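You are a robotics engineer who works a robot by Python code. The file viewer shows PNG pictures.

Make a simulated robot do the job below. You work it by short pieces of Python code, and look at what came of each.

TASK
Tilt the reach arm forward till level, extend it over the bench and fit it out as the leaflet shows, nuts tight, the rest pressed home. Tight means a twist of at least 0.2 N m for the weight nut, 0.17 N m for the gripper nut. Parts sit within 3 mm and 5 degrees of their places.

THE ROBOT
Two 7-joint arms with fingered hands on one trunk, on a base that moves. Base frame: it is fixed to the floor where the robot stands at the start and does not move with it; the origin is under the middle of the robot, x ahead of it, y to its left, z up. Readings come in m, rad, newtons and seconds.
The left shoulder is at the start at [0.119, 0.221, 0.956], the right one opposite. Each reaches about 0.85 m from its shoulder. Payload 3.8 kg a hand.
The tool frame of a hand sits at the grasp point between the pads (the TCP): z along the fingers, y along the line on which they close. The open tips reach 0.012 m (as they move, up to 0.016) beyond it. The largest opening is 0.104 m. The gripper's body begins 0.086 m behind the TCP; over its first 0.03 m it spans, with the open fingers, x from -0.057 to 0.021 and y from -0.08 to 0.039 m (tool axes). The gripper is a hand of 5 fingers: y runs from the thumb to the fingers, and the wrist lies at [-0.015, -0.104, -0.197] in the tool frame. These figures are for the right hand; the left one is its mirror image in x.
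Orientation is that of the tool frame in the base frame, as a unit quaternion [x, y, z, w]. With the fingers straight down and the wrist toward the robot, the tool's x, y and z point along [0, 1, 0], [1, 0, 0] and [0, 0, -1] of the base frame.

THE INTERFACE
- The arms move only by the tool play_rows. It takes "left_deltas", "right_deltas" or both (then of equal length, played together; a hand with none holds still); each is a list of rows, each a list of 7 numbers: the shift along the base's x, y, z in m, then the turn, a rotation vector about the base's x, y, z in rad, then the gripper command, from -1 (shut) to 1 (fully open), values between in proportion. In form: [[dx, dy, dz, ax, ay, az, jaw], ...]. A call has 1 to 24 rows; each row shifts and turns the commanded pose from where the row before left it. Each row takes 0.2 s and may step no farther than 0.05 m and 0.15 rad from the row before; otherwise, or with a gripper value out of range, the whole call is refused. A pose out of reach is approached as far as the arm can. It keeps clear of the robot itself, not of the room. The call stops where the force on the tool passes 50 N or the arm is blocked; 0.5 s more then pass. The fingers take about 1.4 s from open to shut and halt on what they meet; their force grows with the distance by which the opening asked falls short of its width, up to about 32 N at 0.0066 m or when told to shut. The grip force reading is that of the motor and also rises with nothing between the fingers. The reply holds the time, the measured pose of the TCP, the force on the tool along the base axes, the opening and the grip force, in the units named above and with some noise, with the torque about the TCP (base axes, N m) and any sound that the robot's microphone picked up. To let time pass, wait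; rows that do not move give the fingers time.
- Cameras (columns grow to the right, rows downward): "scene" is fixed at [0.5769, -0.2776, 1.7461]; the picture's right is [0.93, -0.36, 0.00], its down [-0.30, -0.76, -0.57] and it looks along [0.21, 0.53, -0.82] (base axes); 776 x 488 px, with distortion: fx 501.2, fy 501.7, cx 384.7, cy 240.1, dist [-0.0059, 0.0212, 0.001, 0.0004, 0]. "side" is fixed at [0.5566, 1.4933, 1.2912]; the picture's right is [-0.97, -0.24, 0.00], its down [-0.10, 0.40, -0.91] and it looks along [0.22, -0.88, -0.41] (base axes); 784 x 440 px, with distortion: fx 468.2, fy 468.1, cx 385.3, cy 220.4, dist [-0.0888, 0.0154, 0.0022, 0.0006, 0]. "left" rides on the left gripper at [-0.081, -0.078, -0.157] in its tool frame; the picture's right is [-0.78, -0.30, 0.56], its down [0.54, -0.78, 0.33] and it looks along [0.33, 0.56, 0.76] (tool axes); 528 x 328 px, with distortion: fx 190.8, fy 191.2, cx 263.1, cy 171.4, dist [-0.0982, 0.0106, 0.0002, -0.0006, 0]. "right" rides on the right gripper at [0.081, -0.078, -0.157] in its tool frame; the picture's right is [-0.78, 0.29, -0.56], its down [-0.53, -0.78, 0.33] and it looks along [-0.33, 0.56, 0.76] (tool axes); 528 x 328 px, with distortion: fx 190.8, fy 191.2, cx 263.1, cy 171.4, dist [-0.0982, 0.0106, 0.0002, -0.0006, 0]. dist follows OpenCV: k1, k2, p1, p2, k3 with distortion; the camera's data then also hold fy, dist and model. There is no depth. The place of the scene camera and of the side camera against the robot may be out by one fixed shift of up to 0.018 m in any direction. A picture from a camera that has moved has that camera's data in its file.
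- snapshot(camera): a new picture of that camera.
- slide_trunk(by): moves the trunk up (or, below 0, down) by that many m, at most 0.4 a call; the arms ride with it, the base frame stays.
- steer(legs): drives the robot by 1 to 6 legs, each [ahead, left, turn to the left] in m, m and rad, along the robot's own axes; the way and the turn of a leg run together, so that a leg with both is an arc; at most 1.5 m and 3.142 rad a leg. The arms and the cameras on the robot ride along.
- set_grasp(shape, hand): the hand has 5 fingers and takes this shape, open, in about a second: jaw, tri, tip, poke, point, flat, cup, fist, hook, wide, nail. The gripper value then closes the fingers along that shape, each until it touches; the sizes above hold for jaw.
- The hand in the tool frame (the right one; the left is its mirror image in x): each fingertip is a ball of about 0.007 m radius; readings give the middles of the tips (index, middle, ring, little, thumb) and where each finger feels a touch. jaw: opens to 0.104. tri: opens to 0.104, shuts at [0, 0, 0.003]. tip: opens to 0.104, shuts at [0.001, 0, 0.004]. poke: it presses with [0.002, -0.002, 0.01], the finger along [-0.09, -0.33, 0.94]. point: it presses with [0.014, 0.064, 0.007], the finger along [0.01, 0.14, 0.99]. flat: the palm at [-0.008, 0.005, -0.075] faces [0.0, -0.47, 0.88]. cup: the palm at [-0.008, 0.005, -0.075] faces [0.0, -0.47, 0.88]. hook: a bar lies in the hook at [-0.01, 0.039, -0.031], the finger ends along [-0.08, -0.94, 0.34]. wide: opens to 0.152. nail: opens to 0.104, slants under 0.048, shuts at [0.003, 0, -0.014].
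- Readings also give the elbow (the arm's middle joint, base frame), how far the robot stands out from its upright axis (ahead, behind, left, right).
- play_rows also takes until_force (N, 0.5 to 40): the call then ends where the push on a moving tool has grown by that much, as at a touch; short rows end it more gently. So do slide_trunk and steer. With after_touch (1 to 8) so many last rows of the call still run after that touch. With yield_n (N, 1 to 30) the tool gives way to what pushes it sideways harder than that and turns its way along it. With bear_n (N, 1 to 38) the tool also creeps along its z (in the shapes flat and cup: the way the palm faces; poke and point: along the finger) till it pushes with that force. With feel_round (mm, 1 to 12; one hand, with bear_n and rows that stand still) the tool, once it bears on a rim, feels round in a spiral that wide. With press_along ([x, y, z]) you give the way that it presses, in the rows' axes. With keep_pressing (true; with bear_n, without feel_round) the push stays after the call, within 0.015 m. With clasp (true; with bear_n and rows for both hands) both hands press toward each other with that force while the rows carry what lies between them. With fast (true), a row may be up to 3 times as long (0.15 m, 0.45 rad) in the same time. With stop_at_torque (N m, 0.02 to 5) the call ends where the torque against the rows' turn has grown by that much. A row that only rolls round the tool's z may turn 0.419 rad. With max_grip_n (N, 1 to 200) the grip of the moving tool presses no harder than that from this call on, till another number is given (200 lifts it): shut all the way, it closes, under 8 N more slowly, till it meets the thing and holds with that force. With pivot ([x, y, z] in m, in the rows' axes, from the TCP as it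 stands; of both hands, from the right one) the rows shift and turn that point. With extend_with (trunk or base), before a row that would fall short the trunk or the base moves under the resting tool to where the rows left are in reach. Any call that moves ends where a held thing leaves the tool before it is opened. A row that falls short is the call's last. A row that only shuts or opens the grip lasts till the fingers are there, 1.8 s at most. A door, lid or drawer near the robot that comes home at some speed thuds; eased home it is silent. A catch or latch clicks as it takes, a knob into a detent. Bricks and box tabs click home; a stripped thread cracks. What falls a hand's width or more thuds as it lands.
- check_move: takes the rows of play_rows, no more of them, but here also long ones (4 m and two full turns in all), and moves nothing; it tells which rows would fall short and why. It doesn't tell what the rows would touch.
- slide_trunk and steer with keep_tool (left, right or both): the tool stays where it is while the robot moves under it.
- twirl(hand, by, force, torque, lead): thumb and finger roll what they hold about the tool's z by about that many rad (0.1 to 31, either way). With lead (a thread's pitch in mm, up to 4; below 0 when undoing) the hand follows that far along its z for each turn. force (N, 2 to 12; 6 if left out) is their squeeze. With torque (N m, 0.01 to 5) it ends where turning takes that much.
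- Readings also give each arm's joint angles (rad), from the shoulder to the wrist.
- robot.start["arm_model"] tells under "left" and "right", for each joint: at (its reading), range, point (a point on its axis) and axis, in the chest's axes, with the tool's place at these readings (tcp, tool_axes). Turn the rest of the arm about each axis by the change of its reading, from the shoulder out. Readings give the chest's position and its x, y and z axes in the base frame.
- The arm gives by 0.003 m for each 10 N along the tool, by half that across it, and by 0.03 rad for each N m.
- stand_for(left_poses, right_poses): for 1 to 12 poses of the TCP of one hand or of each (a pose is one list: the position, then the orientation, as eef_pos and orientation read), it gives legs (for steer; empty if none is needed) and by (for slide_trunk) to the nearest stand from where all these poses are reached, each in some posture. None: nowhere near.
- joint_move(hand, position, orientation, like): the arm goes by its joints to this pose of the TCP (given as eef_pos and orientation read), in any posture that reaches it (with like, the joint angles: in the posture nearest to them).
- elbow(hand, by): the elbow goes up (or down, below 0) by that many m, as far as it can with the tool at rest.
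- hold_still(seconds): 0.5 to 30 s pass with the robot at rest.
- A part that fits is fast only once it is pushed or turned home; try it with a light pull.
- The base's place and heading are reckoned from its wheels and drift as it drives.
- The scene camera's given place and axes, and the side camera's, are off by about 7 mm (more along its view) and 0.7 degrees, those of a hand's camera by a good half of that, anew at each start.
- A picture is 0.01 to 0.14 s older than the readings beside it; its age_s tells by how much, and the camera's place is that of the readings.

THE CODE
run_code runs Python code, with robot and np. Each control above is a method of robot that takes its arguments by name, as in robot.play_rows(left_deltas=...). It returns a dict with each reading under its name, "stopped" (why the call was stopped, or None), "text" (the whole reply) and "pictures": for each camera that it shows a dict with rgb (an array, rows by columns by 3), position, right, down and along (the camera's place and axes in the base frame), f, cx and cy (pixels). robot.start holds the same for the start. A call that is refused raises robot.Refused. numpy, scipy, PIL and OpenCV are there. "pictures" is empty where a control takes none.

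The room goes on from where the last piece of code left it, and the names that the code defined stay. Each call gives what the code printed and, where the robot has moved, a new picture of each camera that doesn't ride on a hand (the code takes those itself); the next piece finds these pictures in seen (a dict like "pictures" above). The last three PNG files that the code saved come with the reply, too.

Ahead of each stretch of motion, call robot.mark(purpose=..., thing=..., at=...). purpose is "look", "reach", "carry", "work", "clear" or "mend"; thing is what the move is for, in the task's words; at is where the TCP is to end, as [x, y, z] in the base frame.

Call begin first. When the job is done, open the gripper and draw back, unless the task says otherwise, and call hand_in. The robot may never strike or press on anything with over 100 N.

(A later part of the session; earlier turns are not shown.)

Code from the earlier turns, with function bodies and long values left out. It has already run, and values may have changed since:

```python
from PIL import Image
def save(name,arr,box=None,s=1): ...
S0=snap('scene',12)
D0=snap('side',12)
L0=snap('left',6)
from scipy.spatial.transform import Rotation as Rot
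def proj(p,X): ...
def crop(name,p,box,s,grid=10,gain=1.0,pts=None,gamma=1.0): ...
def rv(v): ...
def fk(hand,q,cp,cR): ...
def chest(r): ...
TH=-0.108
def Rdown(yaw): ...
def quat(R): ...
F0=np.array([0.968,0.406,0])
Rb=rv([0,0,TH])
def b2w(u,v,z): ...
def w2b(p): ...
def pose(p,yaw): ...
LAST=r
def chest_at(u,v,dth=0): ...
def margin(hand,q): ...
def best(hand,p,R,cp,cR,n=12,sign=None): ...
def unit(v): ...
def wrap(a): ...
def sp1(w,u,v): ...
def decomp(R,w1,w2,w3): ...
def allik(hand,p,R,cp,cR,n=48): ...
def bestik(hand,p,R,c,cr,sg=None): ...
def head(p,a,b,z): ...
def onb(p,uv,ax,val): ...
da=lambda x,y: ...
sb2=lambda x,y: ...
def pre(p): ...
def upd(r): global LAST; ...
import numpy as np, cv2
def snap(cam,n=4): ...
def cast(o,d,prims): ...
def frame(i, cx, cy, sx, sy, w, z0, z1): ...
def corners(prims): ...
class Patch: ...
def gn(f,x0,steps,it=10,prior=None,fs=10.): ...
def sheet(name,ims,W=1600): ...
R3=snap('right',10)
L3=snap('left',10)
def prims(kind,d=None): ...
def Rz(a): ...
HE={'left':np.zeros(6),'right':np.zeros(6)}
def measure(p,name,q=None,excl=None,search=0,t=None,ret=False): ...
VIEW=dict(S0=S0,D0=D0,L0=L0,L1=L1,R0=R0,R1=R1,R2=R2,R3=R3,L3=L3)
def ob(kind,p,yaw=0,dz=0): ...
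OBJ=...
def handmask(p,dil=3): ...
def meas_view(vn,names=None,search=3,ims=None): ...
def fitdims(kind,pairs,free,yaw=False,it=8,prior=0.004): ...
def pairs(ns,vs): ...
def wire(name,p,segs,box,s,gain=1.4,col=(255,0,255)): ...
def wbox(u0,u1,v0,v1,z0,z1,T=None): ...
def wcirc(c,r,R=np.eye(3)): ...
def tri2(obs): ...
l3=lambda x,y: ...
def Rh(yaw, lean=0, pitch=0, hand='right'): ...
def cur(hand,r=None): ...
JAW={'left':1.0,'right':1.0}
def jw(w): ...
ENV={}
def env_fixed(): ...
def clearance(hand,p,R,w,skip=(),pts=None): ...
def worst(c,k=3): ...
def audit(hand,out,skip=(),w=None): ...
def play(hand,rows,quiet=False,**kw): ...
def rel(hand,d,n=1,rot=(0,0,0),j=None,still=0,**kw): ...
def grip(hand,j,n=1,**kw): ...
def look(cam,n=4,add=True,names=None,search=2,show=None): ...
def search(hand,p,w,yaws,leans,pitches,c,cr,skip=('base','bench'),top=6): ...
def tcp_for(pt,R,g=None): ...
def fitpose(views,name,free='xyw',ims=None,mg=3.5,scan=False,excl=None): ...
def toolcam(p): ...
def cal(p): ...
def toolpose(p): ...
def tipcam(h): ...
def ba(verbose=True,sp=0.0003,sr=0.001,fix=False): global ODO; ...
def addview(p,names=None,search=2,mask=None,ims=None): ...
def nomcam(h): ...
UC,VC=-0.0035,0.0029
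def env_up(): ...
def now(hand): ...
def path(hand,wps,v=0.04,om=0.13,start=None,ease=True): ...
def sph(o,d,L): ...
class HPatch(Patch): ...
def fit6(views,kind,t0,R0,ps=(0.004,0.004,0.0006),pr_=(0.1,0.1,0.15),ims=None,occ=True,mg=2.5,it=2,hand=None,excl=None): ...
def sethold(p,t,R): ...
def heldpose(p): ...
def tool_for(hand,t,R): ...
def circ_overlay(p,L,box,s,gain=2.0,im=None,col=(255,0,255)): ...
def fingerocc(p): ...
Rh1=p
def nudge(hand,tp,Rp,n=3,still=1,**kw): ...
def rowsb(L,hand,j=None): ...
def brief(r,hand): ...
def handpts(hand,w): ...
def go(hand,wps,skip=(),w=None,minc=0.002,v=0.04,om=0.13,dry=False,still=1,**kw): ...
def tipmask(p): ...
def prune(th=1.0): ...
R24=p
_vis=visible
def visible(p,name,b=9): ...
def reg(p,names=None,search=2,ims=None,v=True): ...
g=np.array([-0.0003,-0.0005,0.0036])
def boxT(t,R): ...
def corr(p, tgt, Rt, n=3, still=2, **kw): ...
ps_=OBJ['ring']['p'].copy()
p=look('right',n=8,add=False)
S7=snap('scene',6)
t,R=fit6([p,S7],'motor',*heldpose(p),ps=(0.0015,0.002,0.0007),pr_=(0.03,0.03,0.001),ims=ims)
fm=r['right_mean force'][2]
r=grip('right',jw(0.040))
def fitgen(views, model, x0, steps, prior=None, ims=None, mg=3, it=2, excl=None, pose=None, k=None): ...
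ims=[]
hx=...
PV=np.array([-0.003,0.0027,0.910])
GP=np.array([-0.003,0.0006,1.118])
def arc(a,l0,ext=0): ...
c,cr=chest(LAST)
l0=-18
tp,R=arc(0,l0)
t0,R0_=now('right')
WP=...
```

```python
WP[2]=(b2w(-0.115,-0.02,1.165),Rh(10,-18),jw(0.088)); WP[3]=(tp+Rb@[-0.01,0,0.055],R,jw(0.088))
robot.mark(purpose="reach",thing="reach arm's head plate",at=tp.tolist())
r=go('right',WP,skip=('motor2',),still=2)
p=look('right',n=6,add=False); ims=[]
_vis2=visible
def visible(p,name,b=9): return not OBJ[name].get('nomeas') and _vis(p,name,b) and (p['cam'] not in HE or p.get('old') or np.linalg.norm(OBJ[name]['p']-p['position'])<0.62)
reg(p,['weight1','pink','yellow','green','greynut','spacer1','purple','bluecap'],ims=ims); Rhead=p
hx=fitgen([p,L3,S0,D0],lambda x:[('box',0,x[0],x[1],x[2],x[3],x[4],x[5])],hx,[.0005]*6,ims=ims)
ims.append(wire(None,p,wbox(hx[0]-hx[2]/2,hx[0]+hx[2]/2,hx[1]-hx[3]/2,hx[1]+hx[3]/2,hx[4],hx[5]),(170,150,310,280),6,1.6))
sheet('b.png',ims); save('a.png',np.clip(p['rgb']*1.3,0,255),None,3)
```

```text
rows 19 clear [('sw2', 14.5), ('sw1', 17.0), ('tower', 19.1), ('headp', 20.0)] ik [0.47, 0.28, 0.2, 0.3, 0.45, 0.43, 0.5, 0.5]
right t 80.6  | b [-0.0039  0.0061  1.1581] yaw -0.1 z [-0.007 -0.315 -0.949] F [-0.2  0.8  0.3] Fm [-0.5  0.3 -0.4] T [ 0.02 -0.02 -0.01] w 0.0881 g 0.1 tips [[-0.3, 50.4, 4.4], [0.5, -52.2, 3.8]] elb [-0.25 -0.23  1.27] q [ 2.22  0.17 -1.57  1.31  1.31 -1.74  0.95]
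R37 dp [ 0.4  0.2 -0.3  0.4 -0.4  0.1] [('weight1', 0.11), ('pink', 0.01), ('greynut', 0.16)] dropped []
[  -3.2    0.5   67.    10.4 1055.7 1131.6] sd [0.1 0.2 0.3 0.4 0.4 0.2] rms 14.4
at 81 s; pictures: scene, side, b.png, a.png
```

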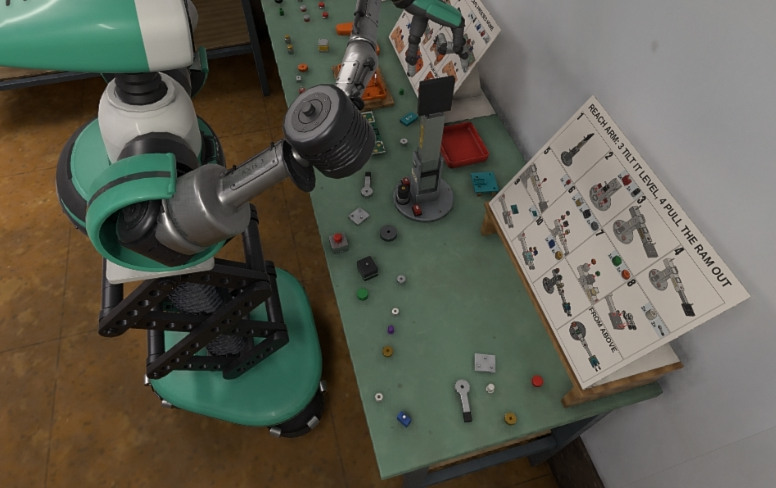

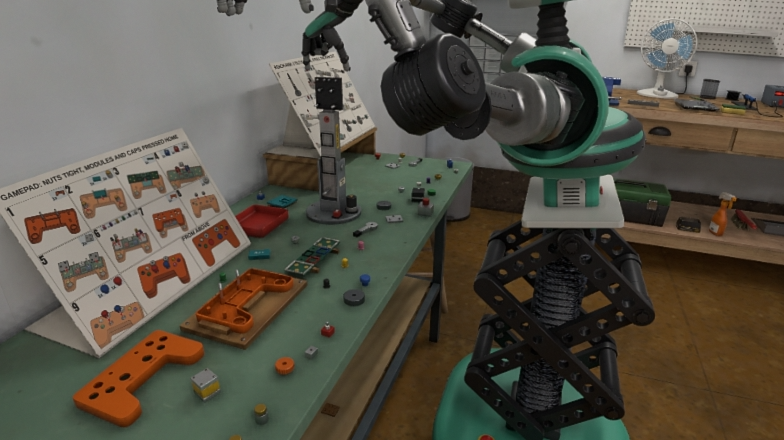

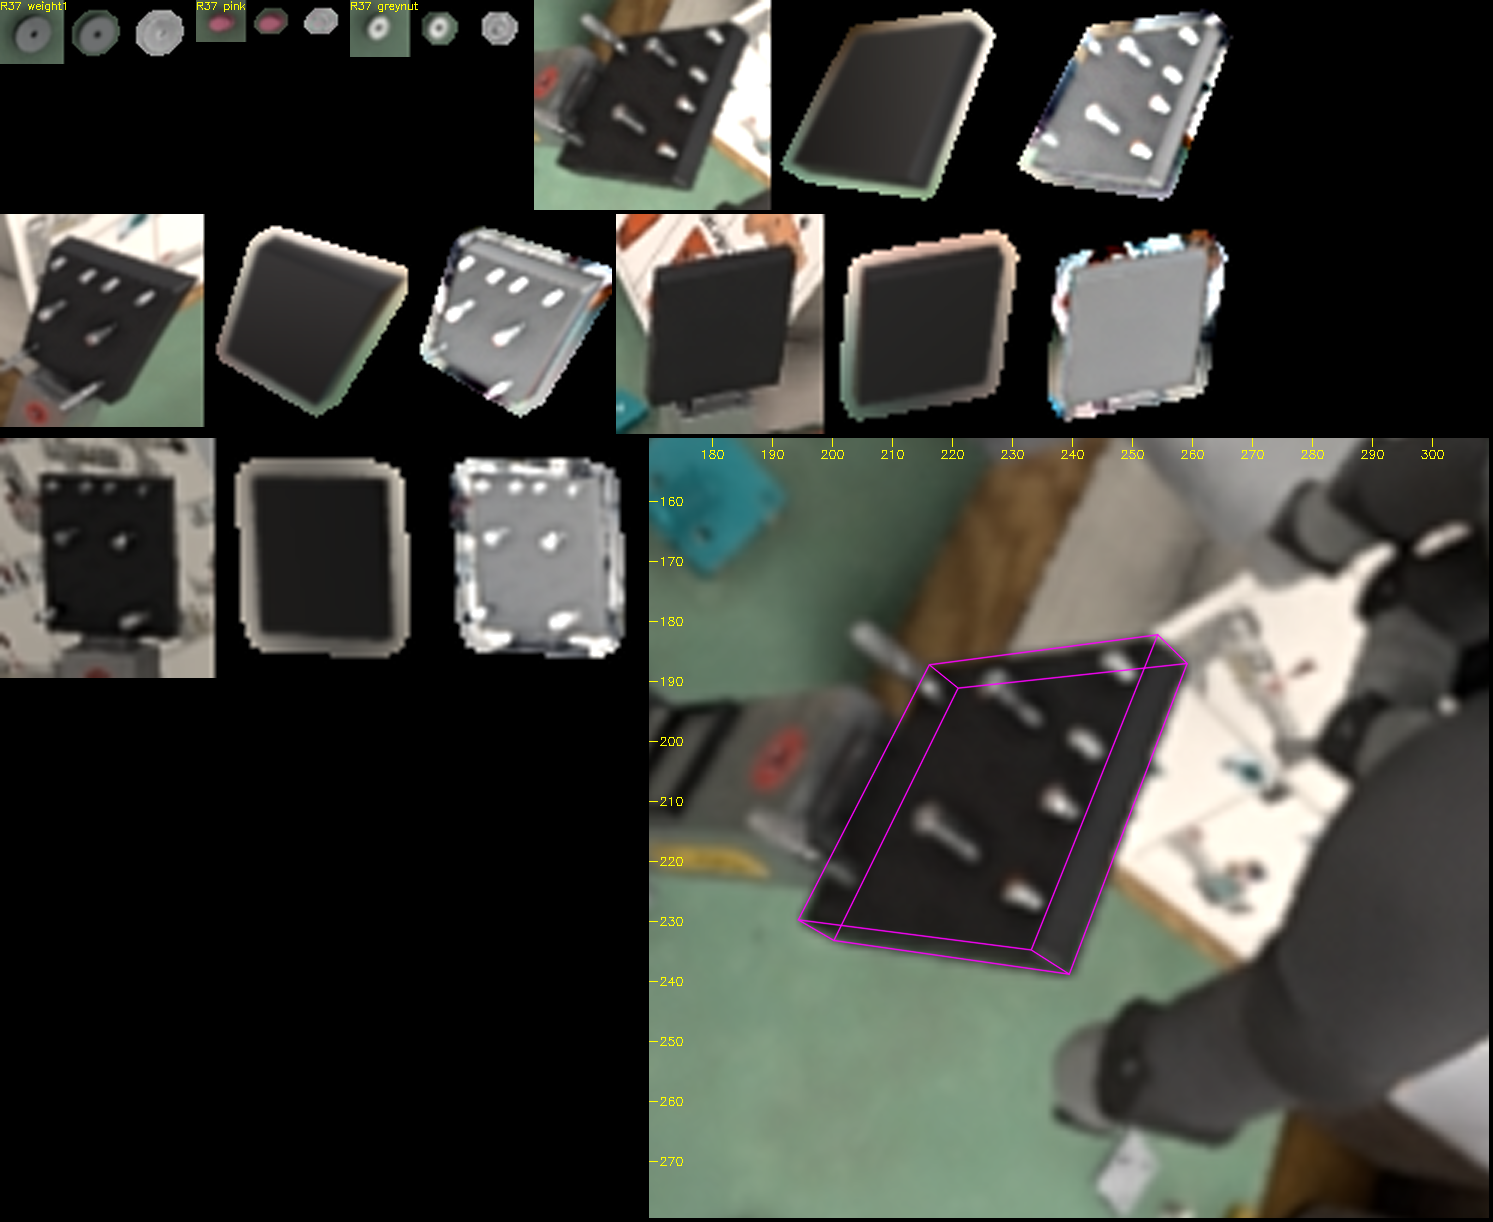

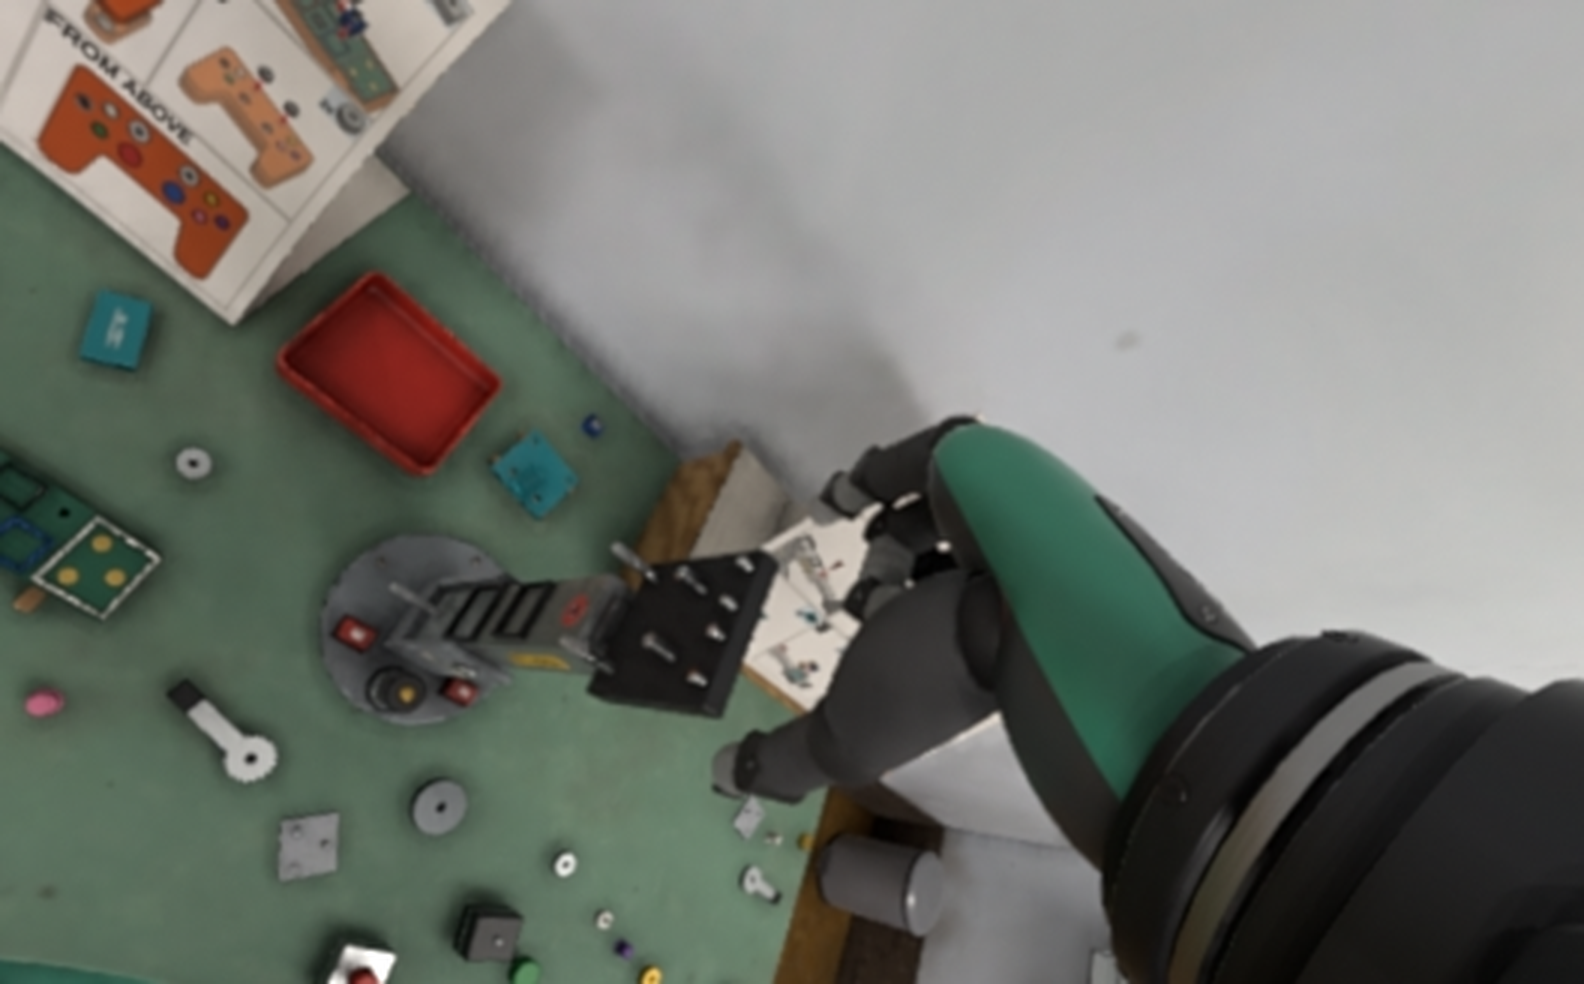

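```python
GP=np.array([-0.0031,0.0005,1.117]); g=np.array([0,-0.0006,0.0038]); tp,R=arc(0,l0)
rows,out=path('right',[(tp+[0,0,0.018],R,None,0.012),(tp,R,jw(0.082),0.01)],start=toolpose(p)); audit('right',out)
r=play('right',rows+[[0,0,0,0,0,0,rows[-1][6]]]*2)
p=look('right',n=6,add=False); reg(p,['weight1','pink','greynut','spacer1'])
print('err',Rb.T@(toolpose(p)[0]-tp),Rb.T@(cur('right')[0]-tp))
tt,RR=toolpose(p); im=wire(None,p,wbox(hx[0]-hx[2]/2,hx[0]+hx[2]/2,hx[1]-hx[3]/2,hx[1]+hx[3]/2,hx[4],hx[5]),(190,150,310,280),7,1.8)
im=circ_overlay(p,[(tt+RR@np.array(LAST['right_fingertips'][i]),0.0075) for i in(0,4)],(190,150,310,280),7,im=im); Image.fromarray(im).save('a.png')
```

```text
rows 5 clear [('headp', 6.0), ('studs', 14.8), ('boom', 63.2), ('tower', 175.5)] ik [0.5, 0.53, 0.53]
right t 82.4  | b [-0.0035  0.002   1.1199] yaw -0.2 z [-0.003 -0.308 -0.951] F [ 0.5 -0.   0.6] Fm [-0.4 -0.1 -0.2] T [-0.02  0.01  0.03] w 0.0804 g 0.1 tips [[-0.2, 48.3, 4.2], [0.6, -49.9, 2.9]] elb [-0.24 -0.25  1.26] q [ 2.16  0.22 -1.59  1.41  1.26 -1.71  1.02]
R38 dp [-0.1 -0.2  0.  -0.2  0.1 -0.2] [('weight1', 0.23), ('greynut', 0.07), ('spacer1', 0.1)] dropped []
err [-0.      0.0007  0.0005] [-0.001   0.0004 -0.0007]
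at 82 s; pictures: scene, side, a.png
```

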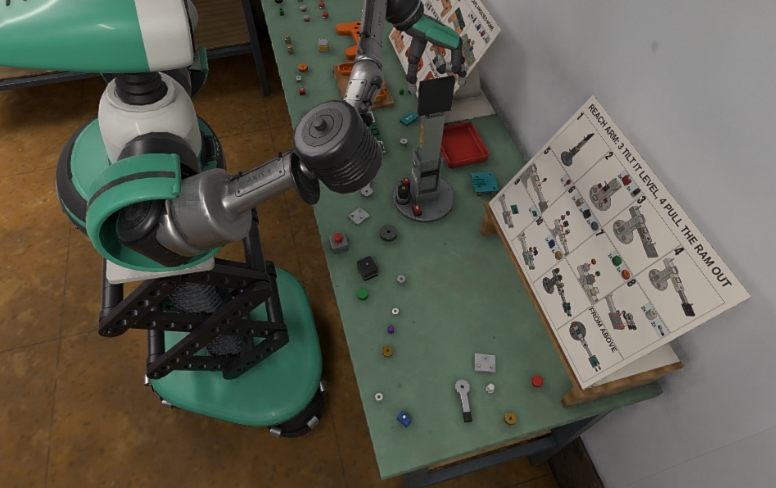

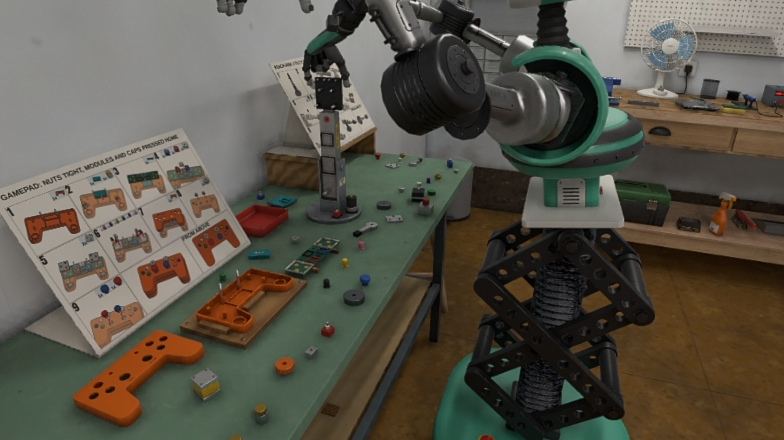

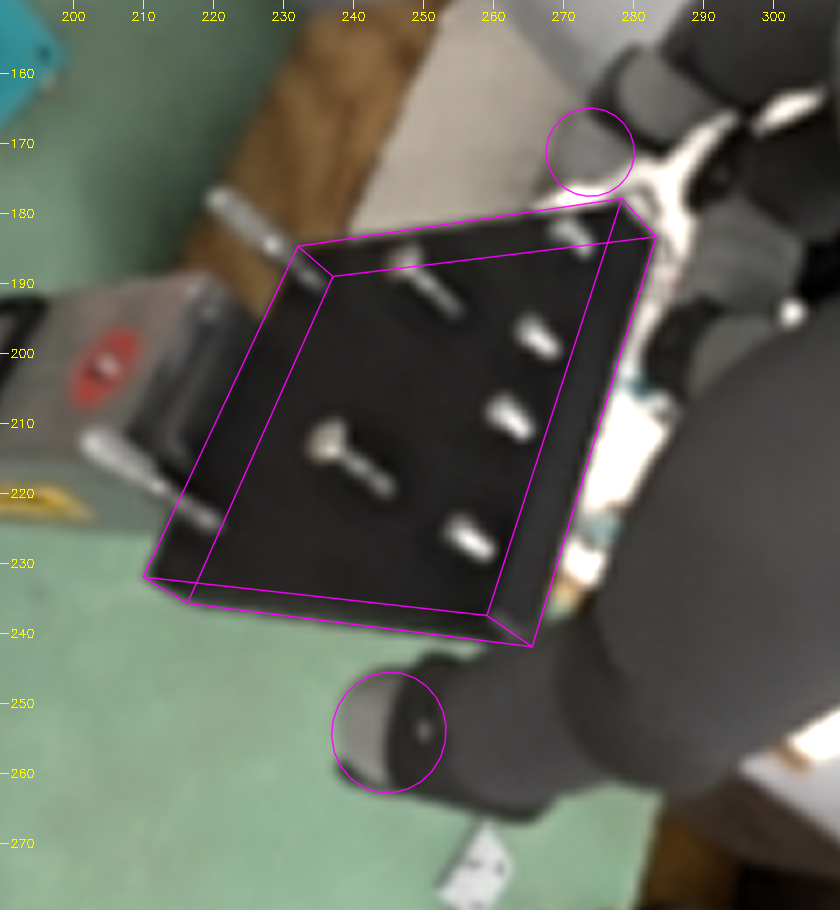

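```python
r=grip('right',-1,max_grip_n=18)
def arcrows(seq):
    rows=[]; pp,RR=arc(seq[0][0],l0,seq[0][1])
    for a,e in seq[1:]:
        p_,R_=arc(a,l0,e); rows.append([float(x) for x in np.r_[p_-pp,Rot.from_matrix(R_@RR.T).as_rotvec(),JAW['right']]]); pp,RR=p_,R_
    return rows
robot.mark(purpose="work",thing="tilt the reach arm forward till level",at=arc(90,l0)[0].tolist())
r=play('right',arcrows([(a,0) for a in(0,1,2.5,4.5,7,10,13)]),until_force=8)
p=look('right',n=3,add=False); save('a.png',np.clip(p['rgb']*1.5,0,255),(150,120,350,300),5)
print(w2b(arc(13,l0)[0]))
```

```text
right t 83.9  | b [-0.0037  0.0017  1.1202] yaw -0.2 z [-0.004 -0.308 -0.951] F [ 0.5 -0.9  0.9] Fm [ 0.  -0.4 -0. ] T [-0.01 -0.02 -0.04] w 0.0625 g 18.1 tips [[1.0, 35.7, 4.7], [0.4, -39.7, 3.2]] elb [-0.24 -0.25  1.26] q [ 2.16  0.22 -1.59  1.41  1.26 -1.71  1.02]
   > right_touch: [[0.0009, 0.0335, 0.0042], -, -, -, [0.0004, -0.0356, 0.003]]
right t 86.4  | b [-0.0038 -0.0429  1.116 ] yaw -0.1 z [ 0.001 -0.079 -0.997] F [1.8 3.1 0.7]  T [-0.02 -0.01 -0.01] w 0.0608 g 17.7 tips [[0.6, 37.1, 3.5], [1.6, -38.8, 2.4]] elb [-0.26 -0.33  1.24] q [ 2.11  0.5  -1.52  1.63  1.3  -1.57  1.09]
   > right_touch: [[0.0013, 0.0331, 0.0044], -, -, -, [0.0008, -0.0351, 0.0022]]
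[-0.0025 -0.0457  1.115 ]
at 86 s; pictures: scene, side, a.png
```

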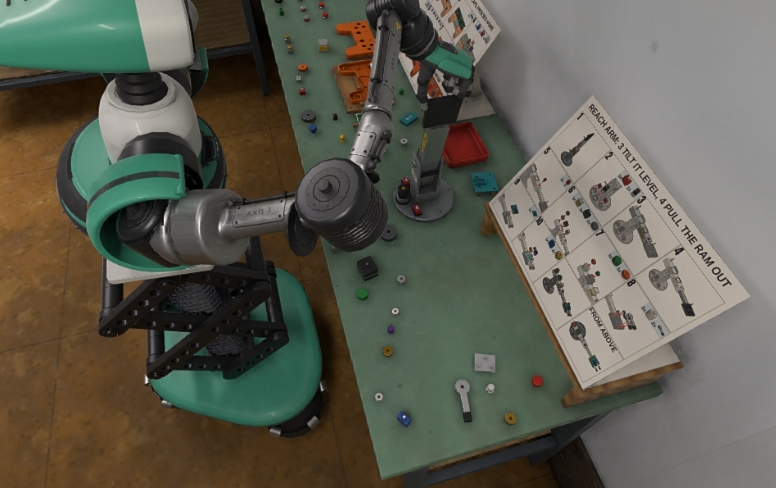

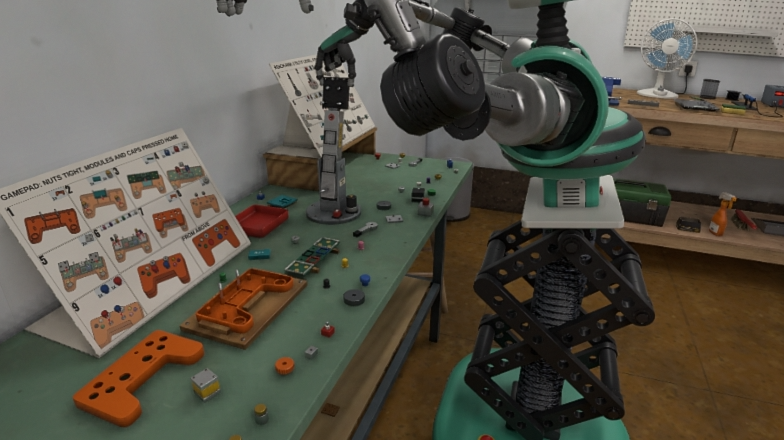

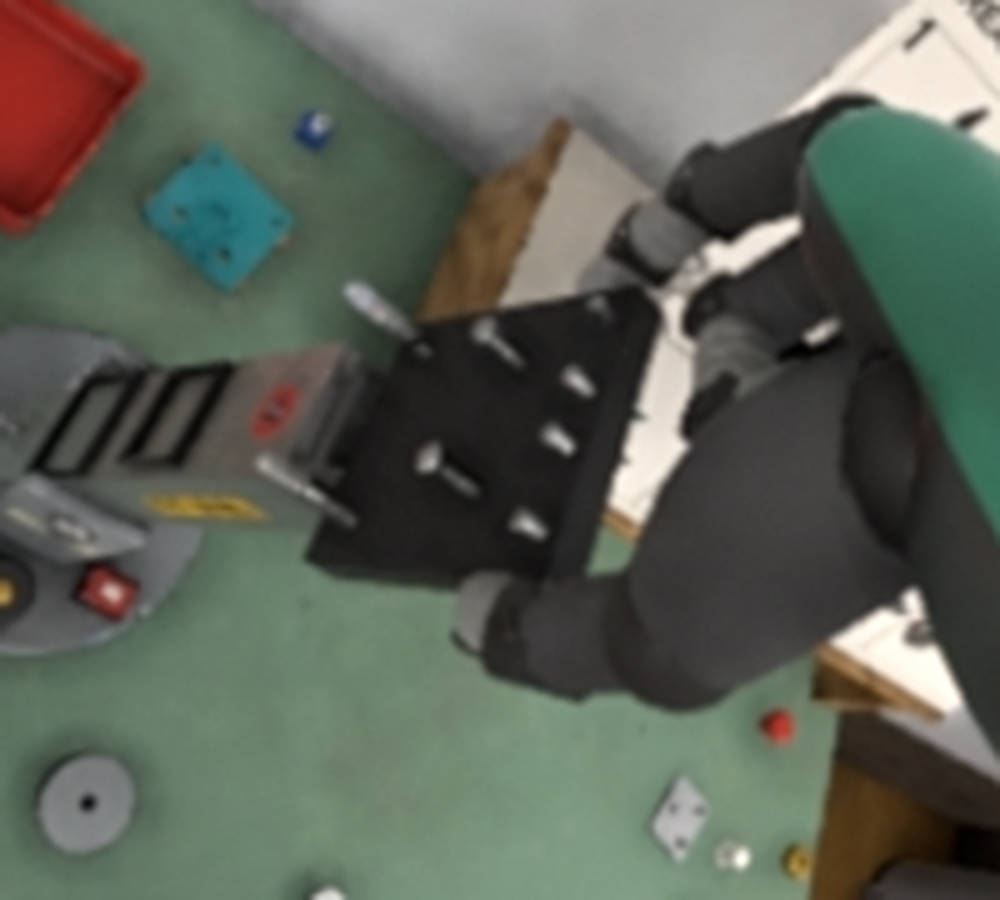

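```python
A=[13,15.5,19.5]+list(np.arange(24,77,4.8))+[80.5,83,84]
r=play('right',arcrows([(a,0) for a in A])); print(w2b(arc(84,l0)[0]))
if not r['stopped'] and np.linalg.norm(r['right_wrist_force'])<10:
    r=play('right',arcrows([(a,0) for a in np.arange(84,93.1,0.75)]),until_force=5); print(w2b(arc(90,l0)[0]))
p=look('right',n=3,add=False); save('a.png',np.clip(p['rgb']*1.3,0,255),None,3)
```

```text
right t 90.3  | b [-0.0045 -0.2064  0.9318] yaw -0.4 z [ 0.008  0.914 -0.405] F [ 0.1 -0.8  1.9]  T [-0.03  0.03 -0.04] w 0.0605 g 17.9 tips [[0.6, 37.1, 3.5], [1.5, -40.2, 2.6]] elb [-0.42 -0.49  1.08] q [ 1.05  1.3  -1.17  1.69  2.66 -0.47 -0.12]
   > right_touch: [[0.001, 0.0331, 0.0049], -, -, -, [0.0009, -0.0348, 0.0028]]
[-0.0025 -0.2069  0.931 ]
right t 93.0 STOP stopped in row 11 (right hand): the force on the tool changed by as much as was asked; the | b [-0.0037 -0.2076  0.9086] yaw 0.1 z [ 0.001  0.959 -0.282] F [1.2 0.4 3.6]  T [0.   0.   0.02] w 0.0614 g 17.3 tips [[0.9, 35.6, 4.0], [1.5, -40.2, 2.6]] elb [-0.42 -0.47  1.02] q [ 0.65  1.15 -0.75  1.58  2.66 -0.58 -0.21]
   > right_touch: [[0.0, 0.0321, 0.0045], -, -, -, [0.0016, -0.0361, 0.0032]]
[-0.0025 -0.2079  0.909 ]
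at 93 s; pictures: scene, side, a.png
```

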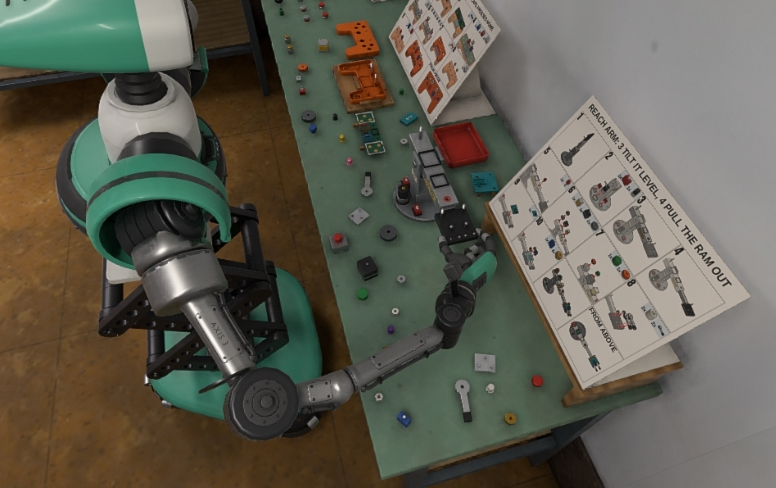

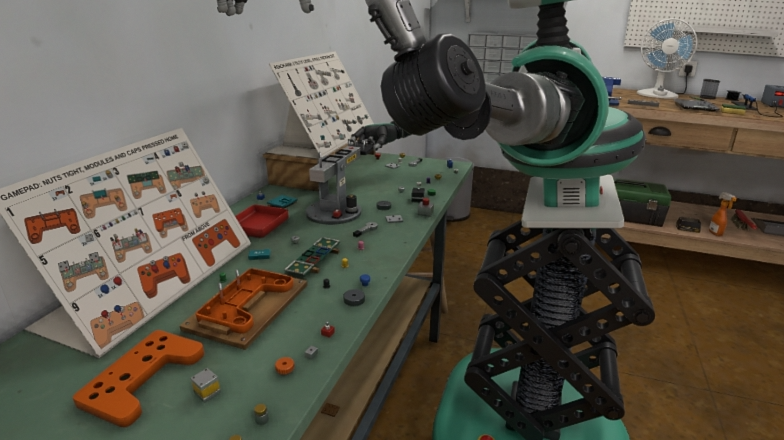

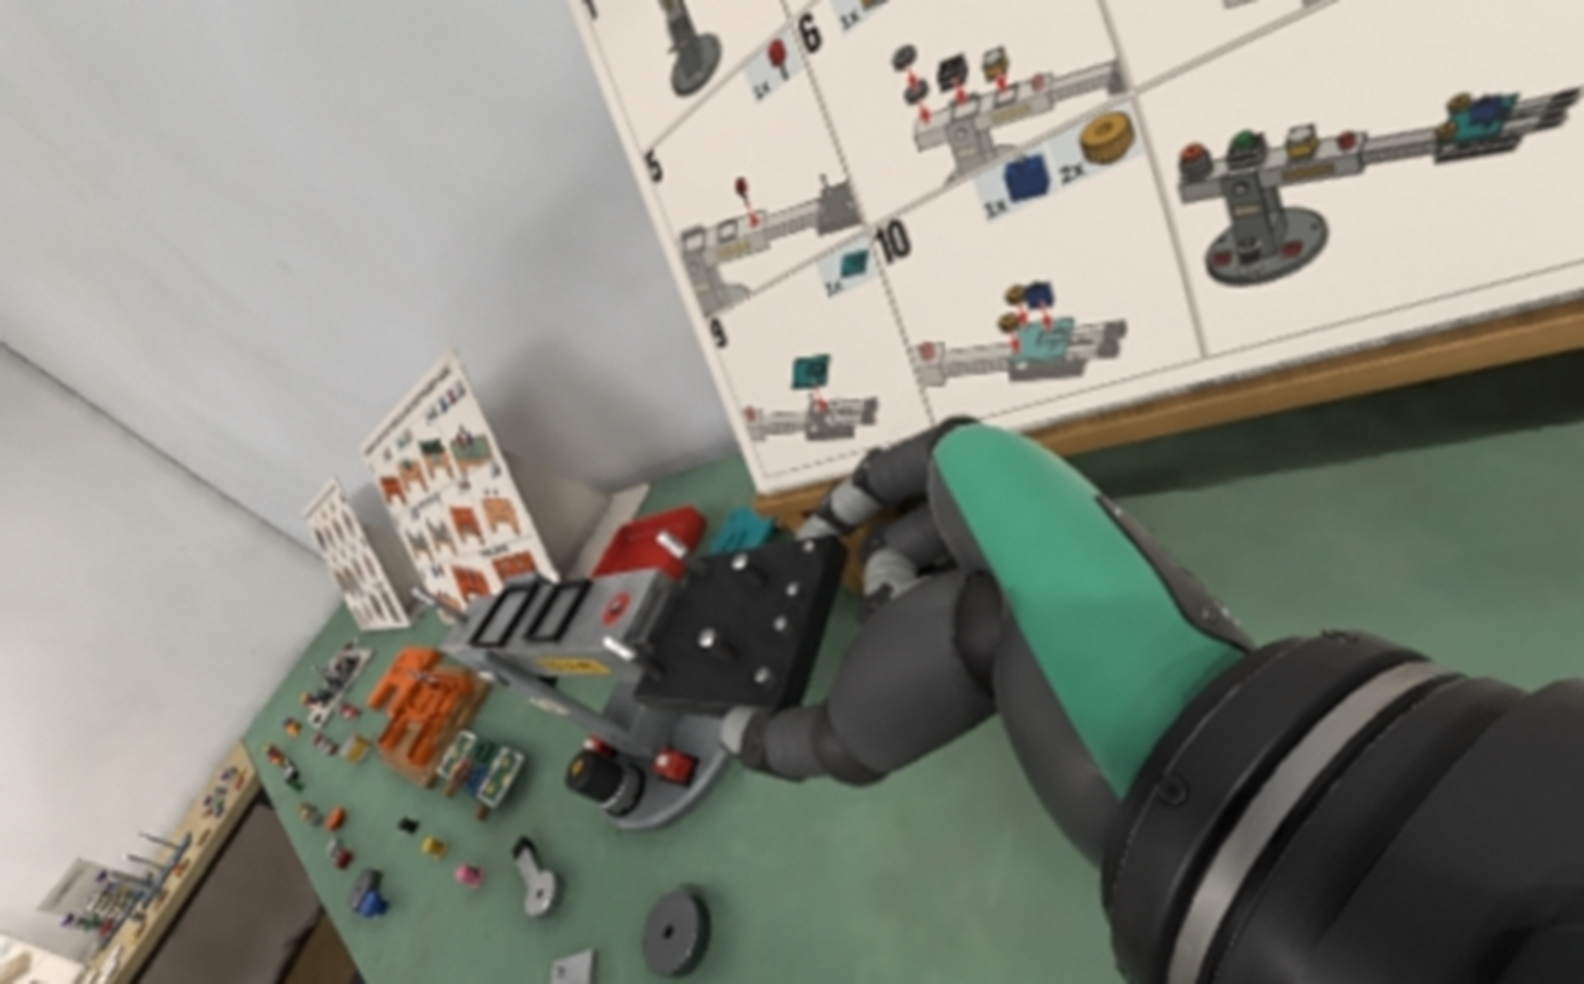

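```python
LF1=look('right',n=12,add=False); reg(LF1,['weight1','pink','yellow'])
robot.mark(purpose="work",thing="pull the reach arm's ram out",at=arc(90,l0,0.09)[0].tolist())
r=play('right',rowsb([[0,-0.002,0.0008,-0.02,0,0]]+[[0,-0.005,0]]*22,'right'),until_force=9)
LF2=look('right',n=12,add=False); save('a.png',np.clip(LF2['rgb']*1.15,0,255),None,3)
```

```text
R41 dp [ 0.6  0.1  0.4  0.5 -0.3 -0.3] [('weight1', 0.08), ('pink', 0.15)] dropped []
right t 97.4 STOP stopped in row 19 (right hand): the force on the tool changed by as much as was asked; the | b [-0.0035 -0.2887  0.9093] yaw 0.2 z [-0.004  0.955 -0.296] F [-1.2  4.1  2.3]  T [ 0.01  0.02 -0.01] w 0.0614 g 17.6 tips [[0.9, 35.6, 4.0], [0.0, -39.9, 3.3]] elb [-0.43 -0.46  1.  ] q [ 0.46  1.06 -0.37  1.39  2.45 -0.87 -0.12]
   > right_touch: [[0.0001, 0.0333, 0.0047], -, -, -, [-0.0004, -0.0355, 0.0036]]
at 97 s; pictures: scene, side, a.png
```

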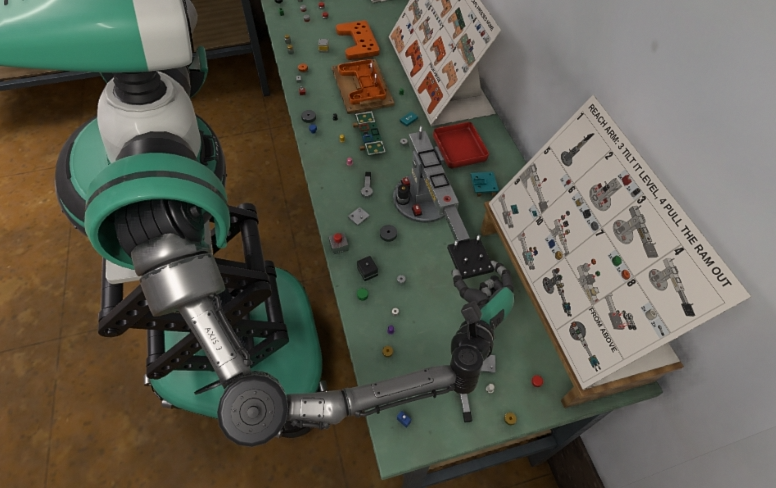

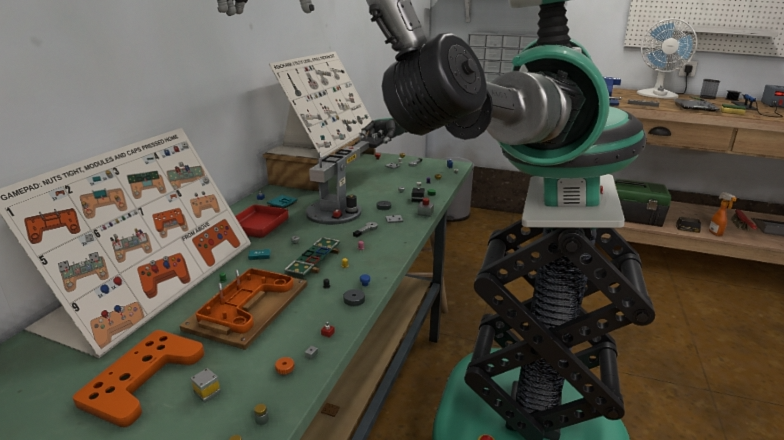

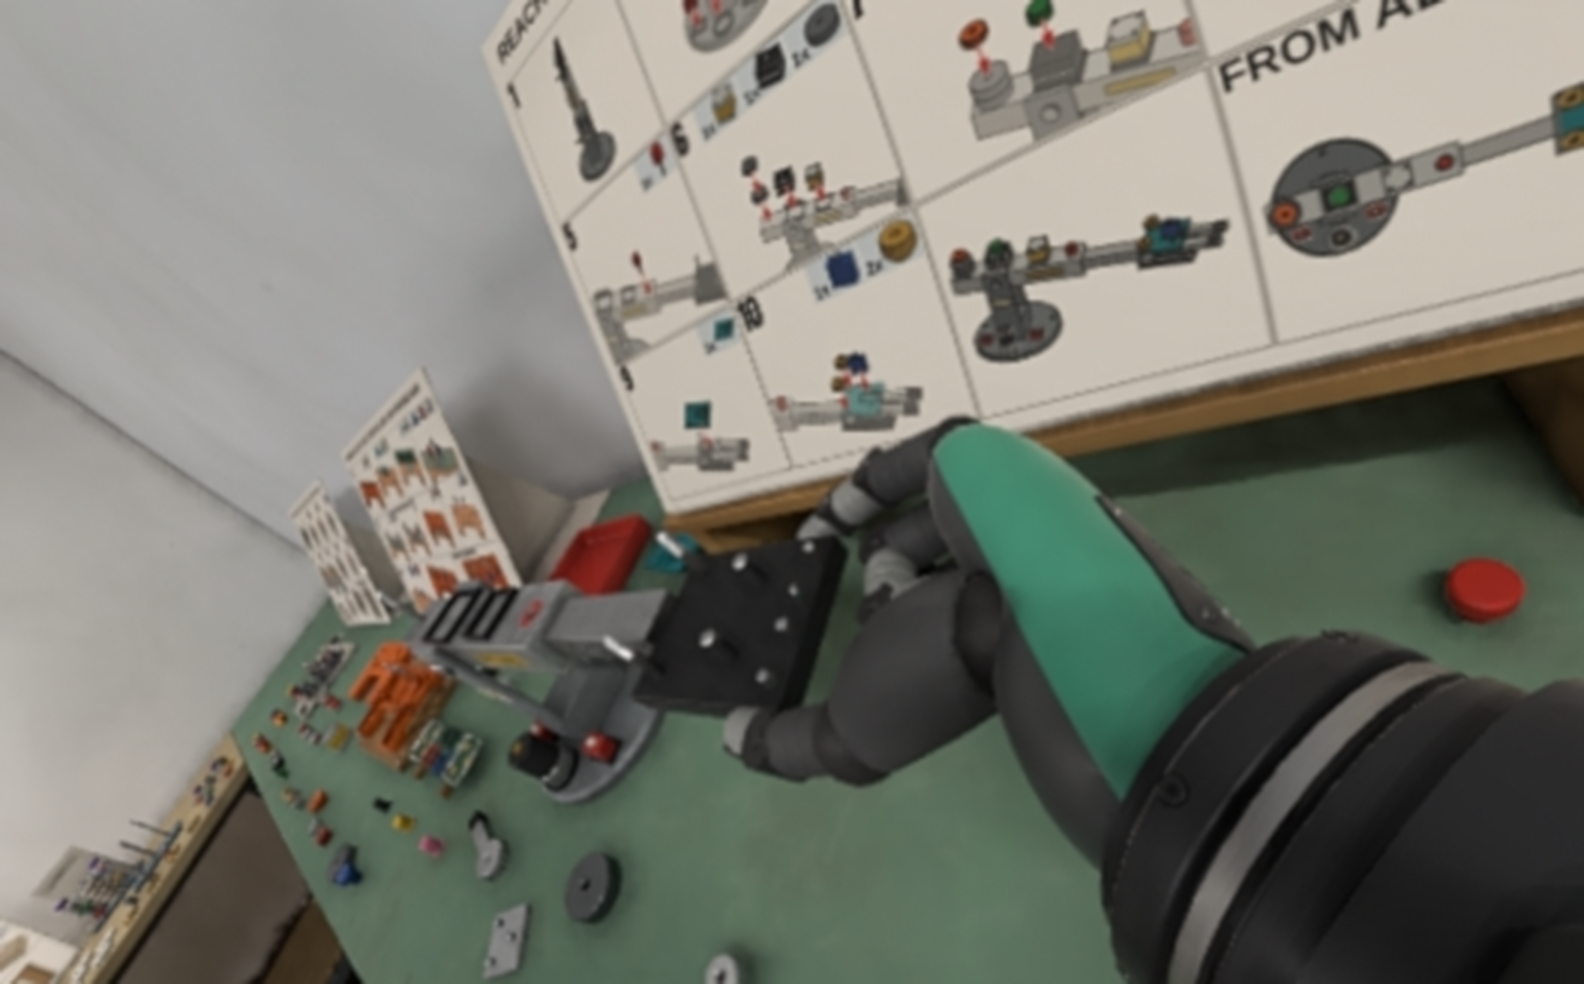

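```python
reg(LF2,['weight1','pink','yellow','redcap'])
def leafrect(p,s0,s1,e0,e1,res=0.00012,gain=1.15):
    # rectify: s along the leaflet (bench -v), e up its slope
    o=np.array([0.0995,0,0.888]); up=unit([0.150,0,0.261])
    ss,ee=np.meshgrid(np.arange(s0,s1,res),np.arange(e1,e0,-res))
    X=o+ss.reshape(-1,1)*[0,-1,0]+ee.reshape(-1,1)*up; uv=proj(cal(p),X@Rb.T+F0).reshape(*ss.shape,2).astype(np.float32)
    a=p['rgb'].astype(np.float32); a=a+1.0*(a-cv2.GaussianBlur(a,(0,0),1.0))
    return np.clip(cv2.remap(a,uv[...,0],uv[...,1],cv2.INTER_CUBIC)*gain,0,255).astype(np.uint8)
sheet('a.png',[leafrect(LF1,0.135,0.44,0.0,0.10,0.0002),leafrect(LF2,0.33,0.53,0.0,0.17,0.0002)])
save('b.png',leafrect(LF1,0.135,0.35,0.08,0.18,0.00015))
```

```text
R42 dp [ 0.7 -0.2 -0.3 -0.5 -0.4 -0.1] [('weight1', 0.12), ('redcap', 0.04)] dropped []
at 97 s; pictures: a.png, b.png
```

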